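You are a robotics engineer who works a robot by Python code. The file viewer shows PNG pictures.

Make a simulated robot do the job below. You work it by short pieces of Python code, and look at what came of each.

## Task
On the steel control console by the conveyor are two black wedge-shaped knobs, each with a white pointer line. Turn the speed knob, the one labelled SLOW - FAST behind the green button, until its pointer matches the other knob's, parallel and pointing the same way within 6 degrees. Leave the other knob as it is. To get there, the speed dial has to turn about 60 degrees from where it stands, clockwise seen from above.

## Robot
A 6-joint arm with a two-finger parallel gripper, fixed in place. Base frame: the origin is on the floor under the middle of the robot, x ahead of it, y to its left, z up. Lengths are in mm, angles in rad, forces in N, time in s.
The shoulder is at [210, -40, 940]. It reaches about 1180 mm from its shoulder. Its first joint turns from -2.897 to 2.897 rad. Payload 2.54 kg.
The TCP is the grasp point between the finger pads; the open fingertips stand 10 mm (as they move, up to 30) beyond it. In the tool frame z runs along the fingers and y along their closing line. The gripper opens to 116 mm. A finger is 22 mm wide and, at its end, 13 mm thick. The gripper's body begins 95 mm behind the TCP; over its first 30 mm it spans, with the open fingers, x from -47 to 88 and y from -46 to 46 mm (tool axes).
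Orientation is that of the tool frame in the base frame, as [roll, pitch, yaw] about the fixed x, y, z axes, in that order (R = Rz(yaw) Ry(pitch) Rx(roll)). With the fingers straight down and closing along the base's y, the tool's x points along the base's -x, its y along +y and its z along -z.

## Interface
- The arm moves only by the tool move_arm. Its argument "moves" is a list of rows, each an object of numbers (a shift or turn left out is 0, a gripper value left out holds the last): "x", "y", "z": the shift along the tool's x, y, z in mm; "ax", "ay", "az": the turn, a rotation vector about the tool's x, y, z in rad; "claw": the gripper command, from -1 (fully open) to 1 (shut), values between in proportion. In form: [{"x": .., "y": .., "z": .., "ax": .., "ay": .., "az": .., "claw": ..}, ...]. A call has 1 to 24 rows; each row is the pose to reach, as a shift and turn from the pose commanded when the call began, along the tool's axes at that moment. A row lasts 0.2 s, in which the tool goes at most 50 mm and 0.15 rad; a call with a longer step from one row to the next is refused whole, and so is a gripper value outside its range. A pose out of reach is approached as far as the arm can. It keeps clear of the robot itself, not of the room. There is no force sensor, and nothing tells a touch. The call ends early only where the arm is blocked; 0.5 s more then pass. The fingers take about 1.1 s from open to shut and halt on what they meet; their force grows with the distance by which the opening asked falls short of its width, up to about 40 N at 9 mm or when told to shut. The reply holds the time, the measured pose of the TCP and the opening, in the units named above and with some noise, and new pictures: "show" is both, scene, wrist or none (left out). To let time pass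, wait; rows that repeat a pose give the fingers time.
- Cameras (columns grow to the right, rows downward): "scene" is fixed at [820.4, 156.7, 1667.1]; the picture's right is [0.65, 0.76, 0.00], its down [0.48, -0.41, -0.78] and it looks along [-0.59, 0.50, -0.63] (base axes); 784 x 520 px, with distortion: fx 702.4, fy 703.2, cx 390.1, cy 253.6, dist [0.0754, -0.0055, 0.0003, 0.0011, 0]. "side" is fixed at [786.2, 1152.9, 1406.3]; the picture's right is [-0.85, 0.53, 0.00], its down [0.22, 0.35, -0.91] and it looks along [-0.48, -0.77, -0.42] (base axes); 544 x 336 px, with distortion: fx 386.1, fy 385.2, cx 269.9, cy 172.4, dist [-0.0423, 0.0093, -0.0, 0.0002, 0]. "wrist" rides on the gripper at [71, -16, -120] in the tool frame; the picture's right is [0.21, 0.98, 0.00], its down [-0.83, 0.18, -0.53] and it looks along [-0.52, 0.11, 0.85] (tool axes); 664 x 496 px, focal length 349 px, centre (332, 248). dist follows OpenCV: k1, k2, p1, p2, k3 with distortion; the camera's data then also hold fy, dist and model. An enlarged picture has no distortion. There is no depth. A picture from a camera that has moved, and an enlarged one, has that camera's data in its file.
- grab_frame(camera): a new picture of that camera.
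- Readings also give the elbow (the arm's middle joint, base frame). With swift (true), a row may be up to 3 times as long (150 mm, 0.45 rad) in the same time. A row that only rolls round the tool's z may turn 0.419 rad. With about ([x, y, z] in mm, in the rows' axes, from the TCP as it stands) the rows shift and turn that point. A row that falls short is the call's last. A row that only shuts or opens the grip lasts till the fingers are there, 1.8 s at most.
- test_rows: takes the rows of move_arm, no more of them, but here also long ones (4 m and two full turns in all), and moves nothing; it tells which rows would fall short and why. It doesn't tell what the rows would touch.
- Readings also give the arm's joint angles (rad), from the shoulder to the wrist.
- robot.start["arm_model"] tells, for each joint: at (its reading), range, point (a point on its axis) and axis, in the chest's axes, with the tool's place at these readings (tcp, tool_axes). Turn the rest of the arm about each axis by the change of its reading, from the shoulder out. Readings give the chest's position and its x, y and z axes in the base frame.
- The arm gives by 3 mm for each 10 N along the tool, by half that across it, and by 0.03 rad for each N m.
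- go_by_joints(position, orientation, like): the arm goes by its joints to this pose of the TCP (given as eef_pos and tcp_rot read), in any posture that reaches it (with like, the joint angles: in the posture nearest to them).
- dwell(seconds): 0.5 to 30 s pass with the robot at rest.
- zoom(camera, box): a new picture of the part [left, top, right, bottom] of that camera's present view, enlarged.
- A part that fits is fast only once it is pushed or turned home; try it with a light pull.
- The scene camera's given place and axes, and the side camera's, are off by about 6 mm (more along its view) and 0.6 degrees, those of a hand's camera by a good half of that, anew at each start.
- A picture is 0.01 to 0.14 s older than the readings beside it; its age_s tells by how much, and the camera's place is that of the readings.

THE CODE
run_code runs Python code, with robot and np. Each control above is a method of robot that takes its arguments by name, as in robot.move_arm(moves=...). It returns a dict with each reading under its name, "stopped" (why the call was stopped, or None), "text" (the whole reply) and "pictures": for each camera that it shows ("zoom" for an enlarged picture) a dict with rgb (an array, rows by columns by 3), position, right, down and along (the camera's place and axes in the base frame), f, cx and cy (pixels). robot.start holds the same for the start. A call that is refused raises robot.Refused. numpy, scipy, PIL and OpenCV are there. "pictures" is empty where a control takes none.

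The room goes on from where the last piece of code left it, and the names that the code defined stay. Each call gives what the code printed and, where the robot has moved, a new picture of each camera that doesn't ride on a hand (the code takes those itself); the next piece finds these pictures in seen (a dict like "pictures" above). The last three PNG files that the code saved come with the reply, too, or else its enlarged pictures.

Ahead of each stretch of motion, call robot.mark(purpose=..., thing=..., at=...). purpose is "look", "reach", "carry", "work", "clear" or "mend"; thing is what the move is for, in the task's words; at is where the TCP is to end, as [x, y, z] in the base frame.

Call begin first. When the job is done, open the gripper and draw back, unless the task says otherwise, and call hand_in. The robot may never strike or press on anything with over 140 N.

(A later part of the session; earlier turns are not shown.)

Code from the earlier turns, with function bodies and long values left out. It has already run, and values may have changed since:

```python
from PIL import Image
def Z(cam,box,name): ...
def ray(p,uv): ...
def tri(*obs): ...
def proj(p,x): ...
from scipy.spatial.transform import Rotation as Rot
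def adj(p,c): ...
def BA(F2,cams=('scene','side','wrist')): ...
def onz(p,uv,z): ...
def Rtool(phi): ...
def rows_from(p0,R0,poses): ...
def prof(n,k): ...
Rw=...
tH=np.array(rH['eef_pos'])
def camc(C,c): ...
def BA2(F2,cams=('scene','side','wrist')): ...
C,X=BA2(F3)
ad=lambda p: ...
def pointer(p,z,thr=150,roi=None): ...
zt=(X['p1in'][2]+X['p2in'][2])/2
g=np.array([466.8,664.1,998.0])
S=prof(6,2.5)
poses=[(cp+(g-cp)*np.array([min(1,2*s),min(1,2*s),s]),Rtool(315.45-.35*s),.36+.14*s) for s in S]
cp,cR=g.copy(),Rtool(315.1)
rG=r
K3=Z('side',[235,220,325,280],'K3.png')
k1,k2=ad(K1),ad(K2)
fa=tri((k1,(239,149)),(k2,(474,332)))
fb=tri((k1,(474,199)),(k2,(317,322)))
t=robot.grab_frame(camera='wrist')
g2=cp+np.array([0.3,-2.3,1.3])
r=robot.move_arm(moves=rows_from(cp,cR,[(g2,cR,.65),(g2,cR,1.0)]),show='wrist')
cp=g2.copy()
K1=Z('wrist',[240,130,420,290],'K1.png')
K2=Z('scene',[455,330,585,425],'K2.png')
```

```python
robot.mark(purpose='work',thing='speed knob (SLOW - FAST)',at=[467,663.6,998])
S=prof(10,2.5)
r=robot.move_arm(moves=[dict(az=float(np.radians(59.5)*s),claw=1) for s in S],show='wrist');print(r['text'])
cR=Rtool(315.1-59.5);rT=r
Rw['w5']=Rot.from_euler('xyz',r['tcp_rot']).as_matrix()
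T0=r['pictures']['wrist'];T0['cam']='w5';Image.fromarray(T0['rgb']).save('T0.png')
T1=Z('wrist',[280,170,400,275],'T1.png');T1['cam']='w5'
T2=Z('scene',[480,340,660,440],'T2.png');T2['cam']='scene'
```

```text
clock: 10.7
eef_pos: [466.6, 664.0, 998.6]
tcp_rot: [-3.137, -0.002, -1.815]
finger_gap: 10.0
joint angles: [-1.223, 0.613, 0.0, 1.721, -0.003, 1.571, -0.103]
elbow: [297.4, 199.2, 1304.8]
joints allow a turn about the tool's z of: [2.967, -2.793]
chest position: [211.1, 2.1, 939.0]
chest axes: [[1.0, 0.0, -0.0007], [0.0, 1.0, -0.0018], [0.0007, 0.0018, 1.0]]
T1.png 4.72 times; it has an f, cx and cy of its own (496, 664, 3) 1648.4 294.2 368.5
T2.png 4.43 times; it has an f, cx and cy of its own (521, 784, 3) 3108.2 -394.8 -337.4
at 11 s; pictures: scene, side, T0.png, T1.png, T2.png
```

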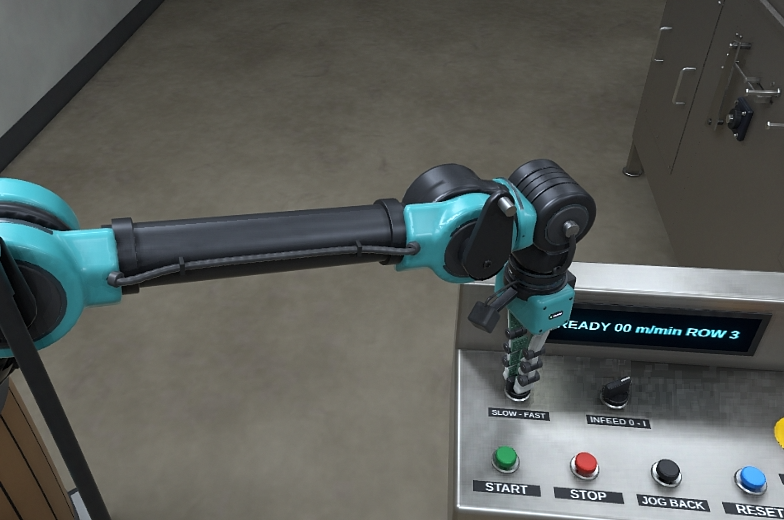

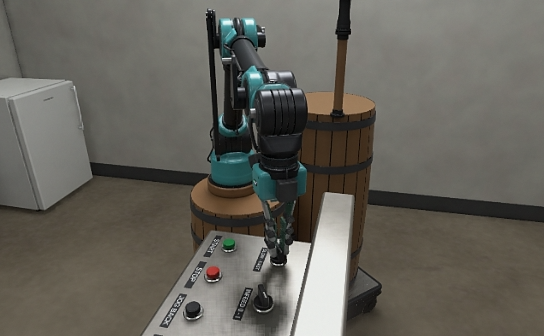

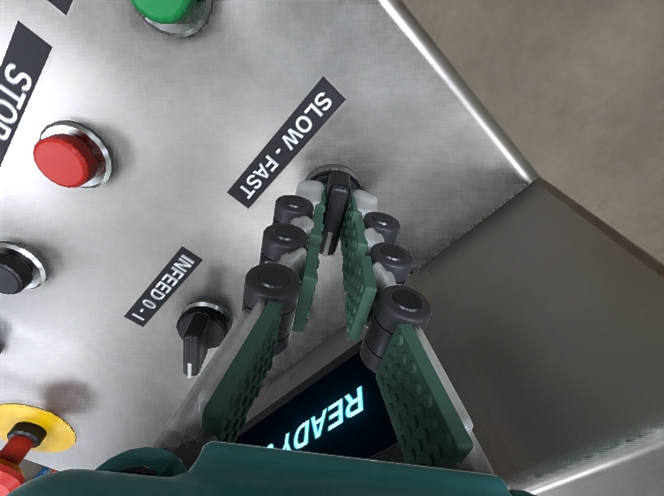

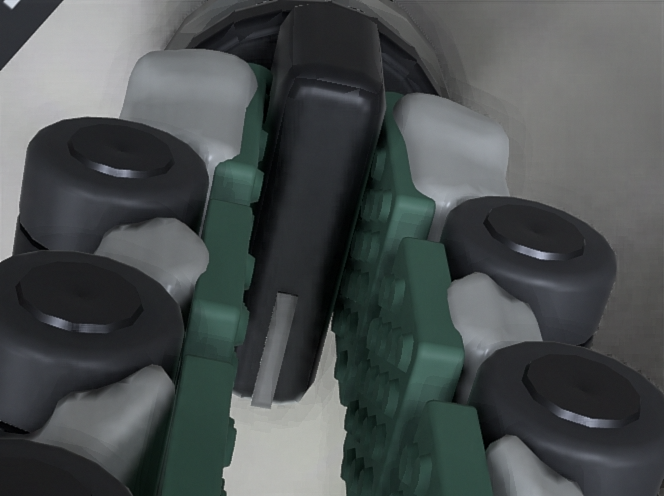

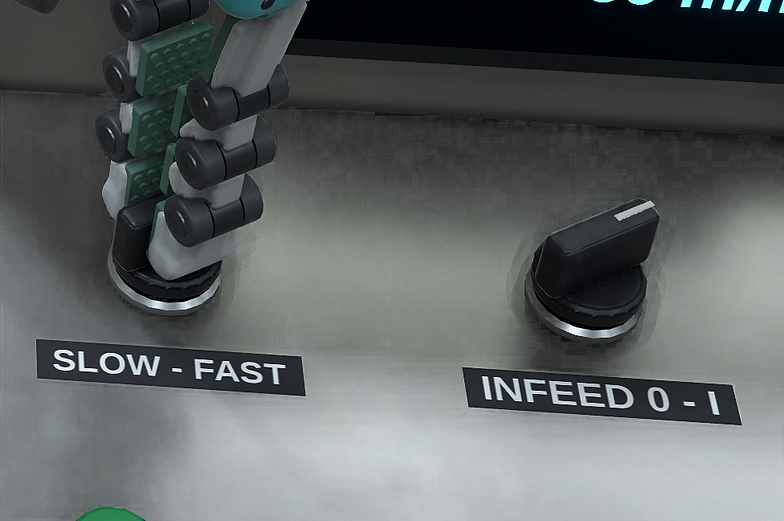

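```python
T3=Z('wrist',[150,295,261,385],'T3.png');T3['cam']='w5'
t1,t3=ad(T1),ad(T3)
a=onz(t1,(287.5,294),zt);b=onz(t1,(261.5,407),zt);d=b-a;print('speed',np.degrees(np.arctan2(d[1],d[0])),a,b)
print(pointer(t1,zt,65,(250,290,302,392)))
uv=[proj(t3,X[k]) for k in('p2in','p2tip')];print(uv)
print(pointer(t3,zt,130,(int(uv[0][0]-25),int(uv[0][1]-15),int(uv[0][0]+25),int(uv[1][1]-10))))
```

```text
T3.png 5.51 times; it has an f, cx and cy of its own (496, 664, 3) 1923.1 1029.2 -259.0
speed 76.75534591627641 [467.987 667.808 984.437] [470.982 680.53  984.437]
(array([469.379, 673.308, 984.437]), np.float64(76.210593618857), 2077)
[array([254.277, 378.974]), array([251.755, 455.227])]
(array([554.418, 758.6  , 984.437]), np.float64(74.79629272870847), 1290)
at 11 s; pictures: T3.png
```

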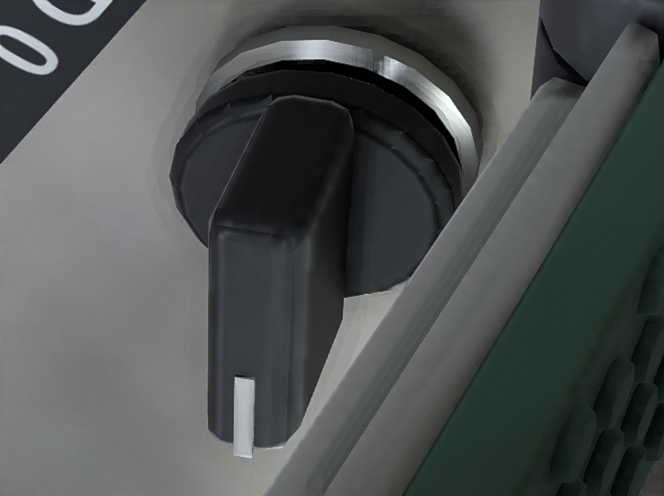

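```python
base=np.array([466.8,663.8,998.3]);end=base+np.array([-15,-75,150.])
robot.mark(purpose='clear',thing='speed knob (SLOW - FAST)',at=end.tolist())
poses=[(base,cR,.38)]
S=prof(9,2.5)
for s in S:
    h=max(0,(s-.25)/.75)**1.4
    p=base+(end-base)*np.array([h,h,s]);poses.append((p,cR,.38-1.38*min(1,max(0,(s-.5)/.45))))
poses.append((end,cR,-1))
r=robot.move_arm(moves=rows_from(base,cR,poses),show='wrist');print(r['text'])
Rw['w6']=Rot.from_euler('xyz',r['tcp_rot']).as_matrix()
Image.fromarray(r['pictures']['wrist']['rgb']).save('E0.png')
E1=Z('scene',[480,340,660,440],'E1.png');E1['cam']='scene'
E2=Z('side',[230,230,320,325],'E2.png');E2['cam']='side'
e1=ad(E1)
print(pointer(e1,zt,170,(165,150,240,215)),pointer(e1,zt,170,(605,195,660,228)))
```

```text
clock: 13.6
eef_pos: [451.2, 588.4, 1147.9]
tcp_rot: [3.14, 0.004, -1.822]
finger_gap: 115.6
joint angles: [-1.204, 0.41, 0.0, 1.452, 0.003, 1.566, -0.113]
elbow: [275.1, 125.7, 1347.1]
joints allow a turn about the tool's z of: [2.967, -2.793]
chest position: [211.0, 1.7, 939.0]
chest axes: [[1.0, 0.0, -0.0006], [0.0, 1.0, -0.0014], [0.0006, 0.0014, 1.0]]
E1.png 4.43 times; it has an f, cx and cy of its own (521, 784, 3) 3108.2 -394.8 -337.4
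E2.png 3.46 times; it has an f, cx and cy of its own (333, 544, 3) 1335.7 254.2 -200.1
(array([468.582, 674.642, 984.437]), np.float64(75.6056935428004), 240) (array([553.264, 759.362, 984.437]), np.float64(75.63125159389773), 242)
at 14 s; pictures: scene, side, E0.png, E1.png, E2.png
```

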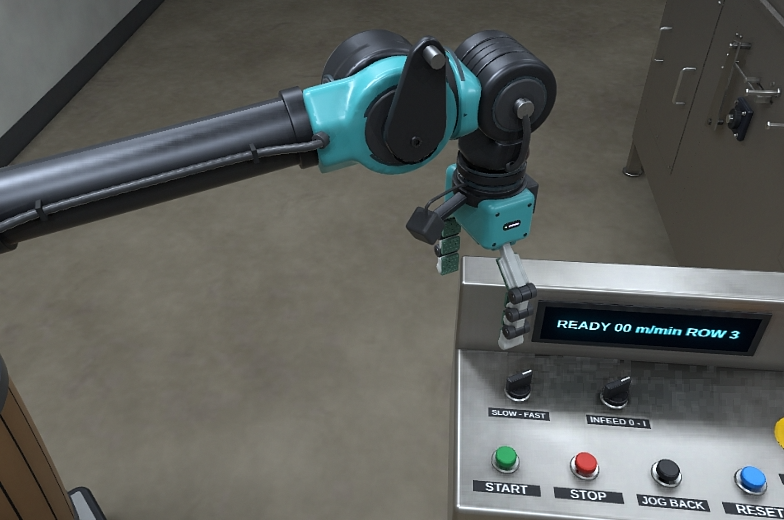

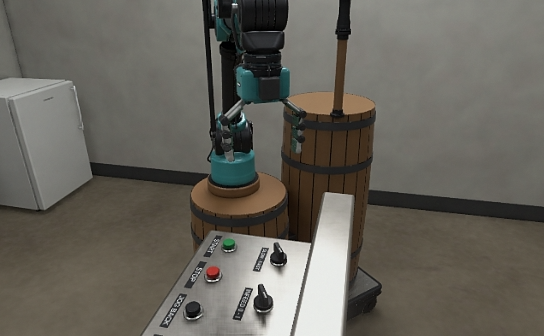

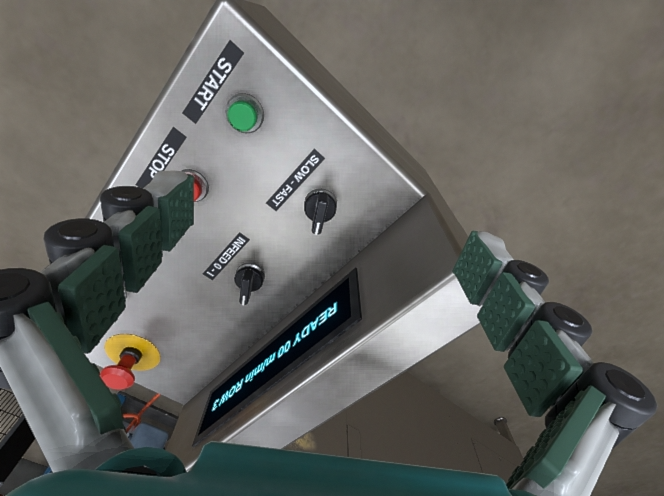

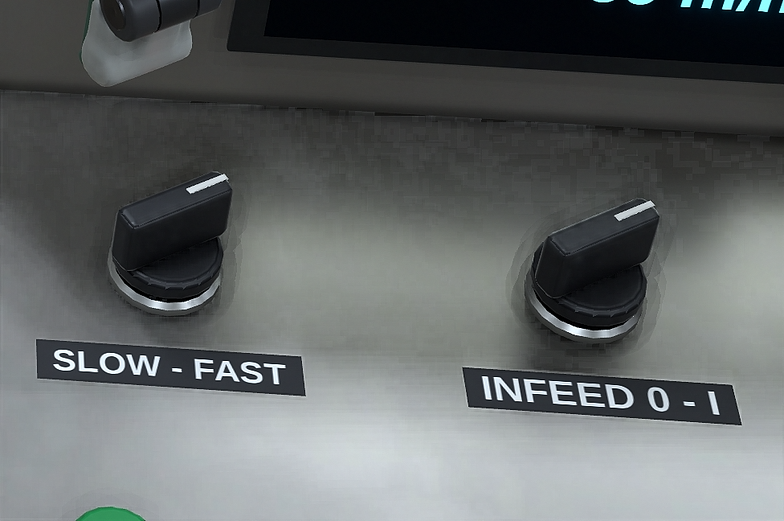

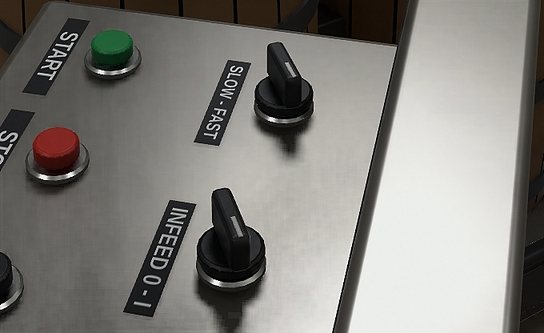

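Request:
hand_in()

```text
Handed in.
```

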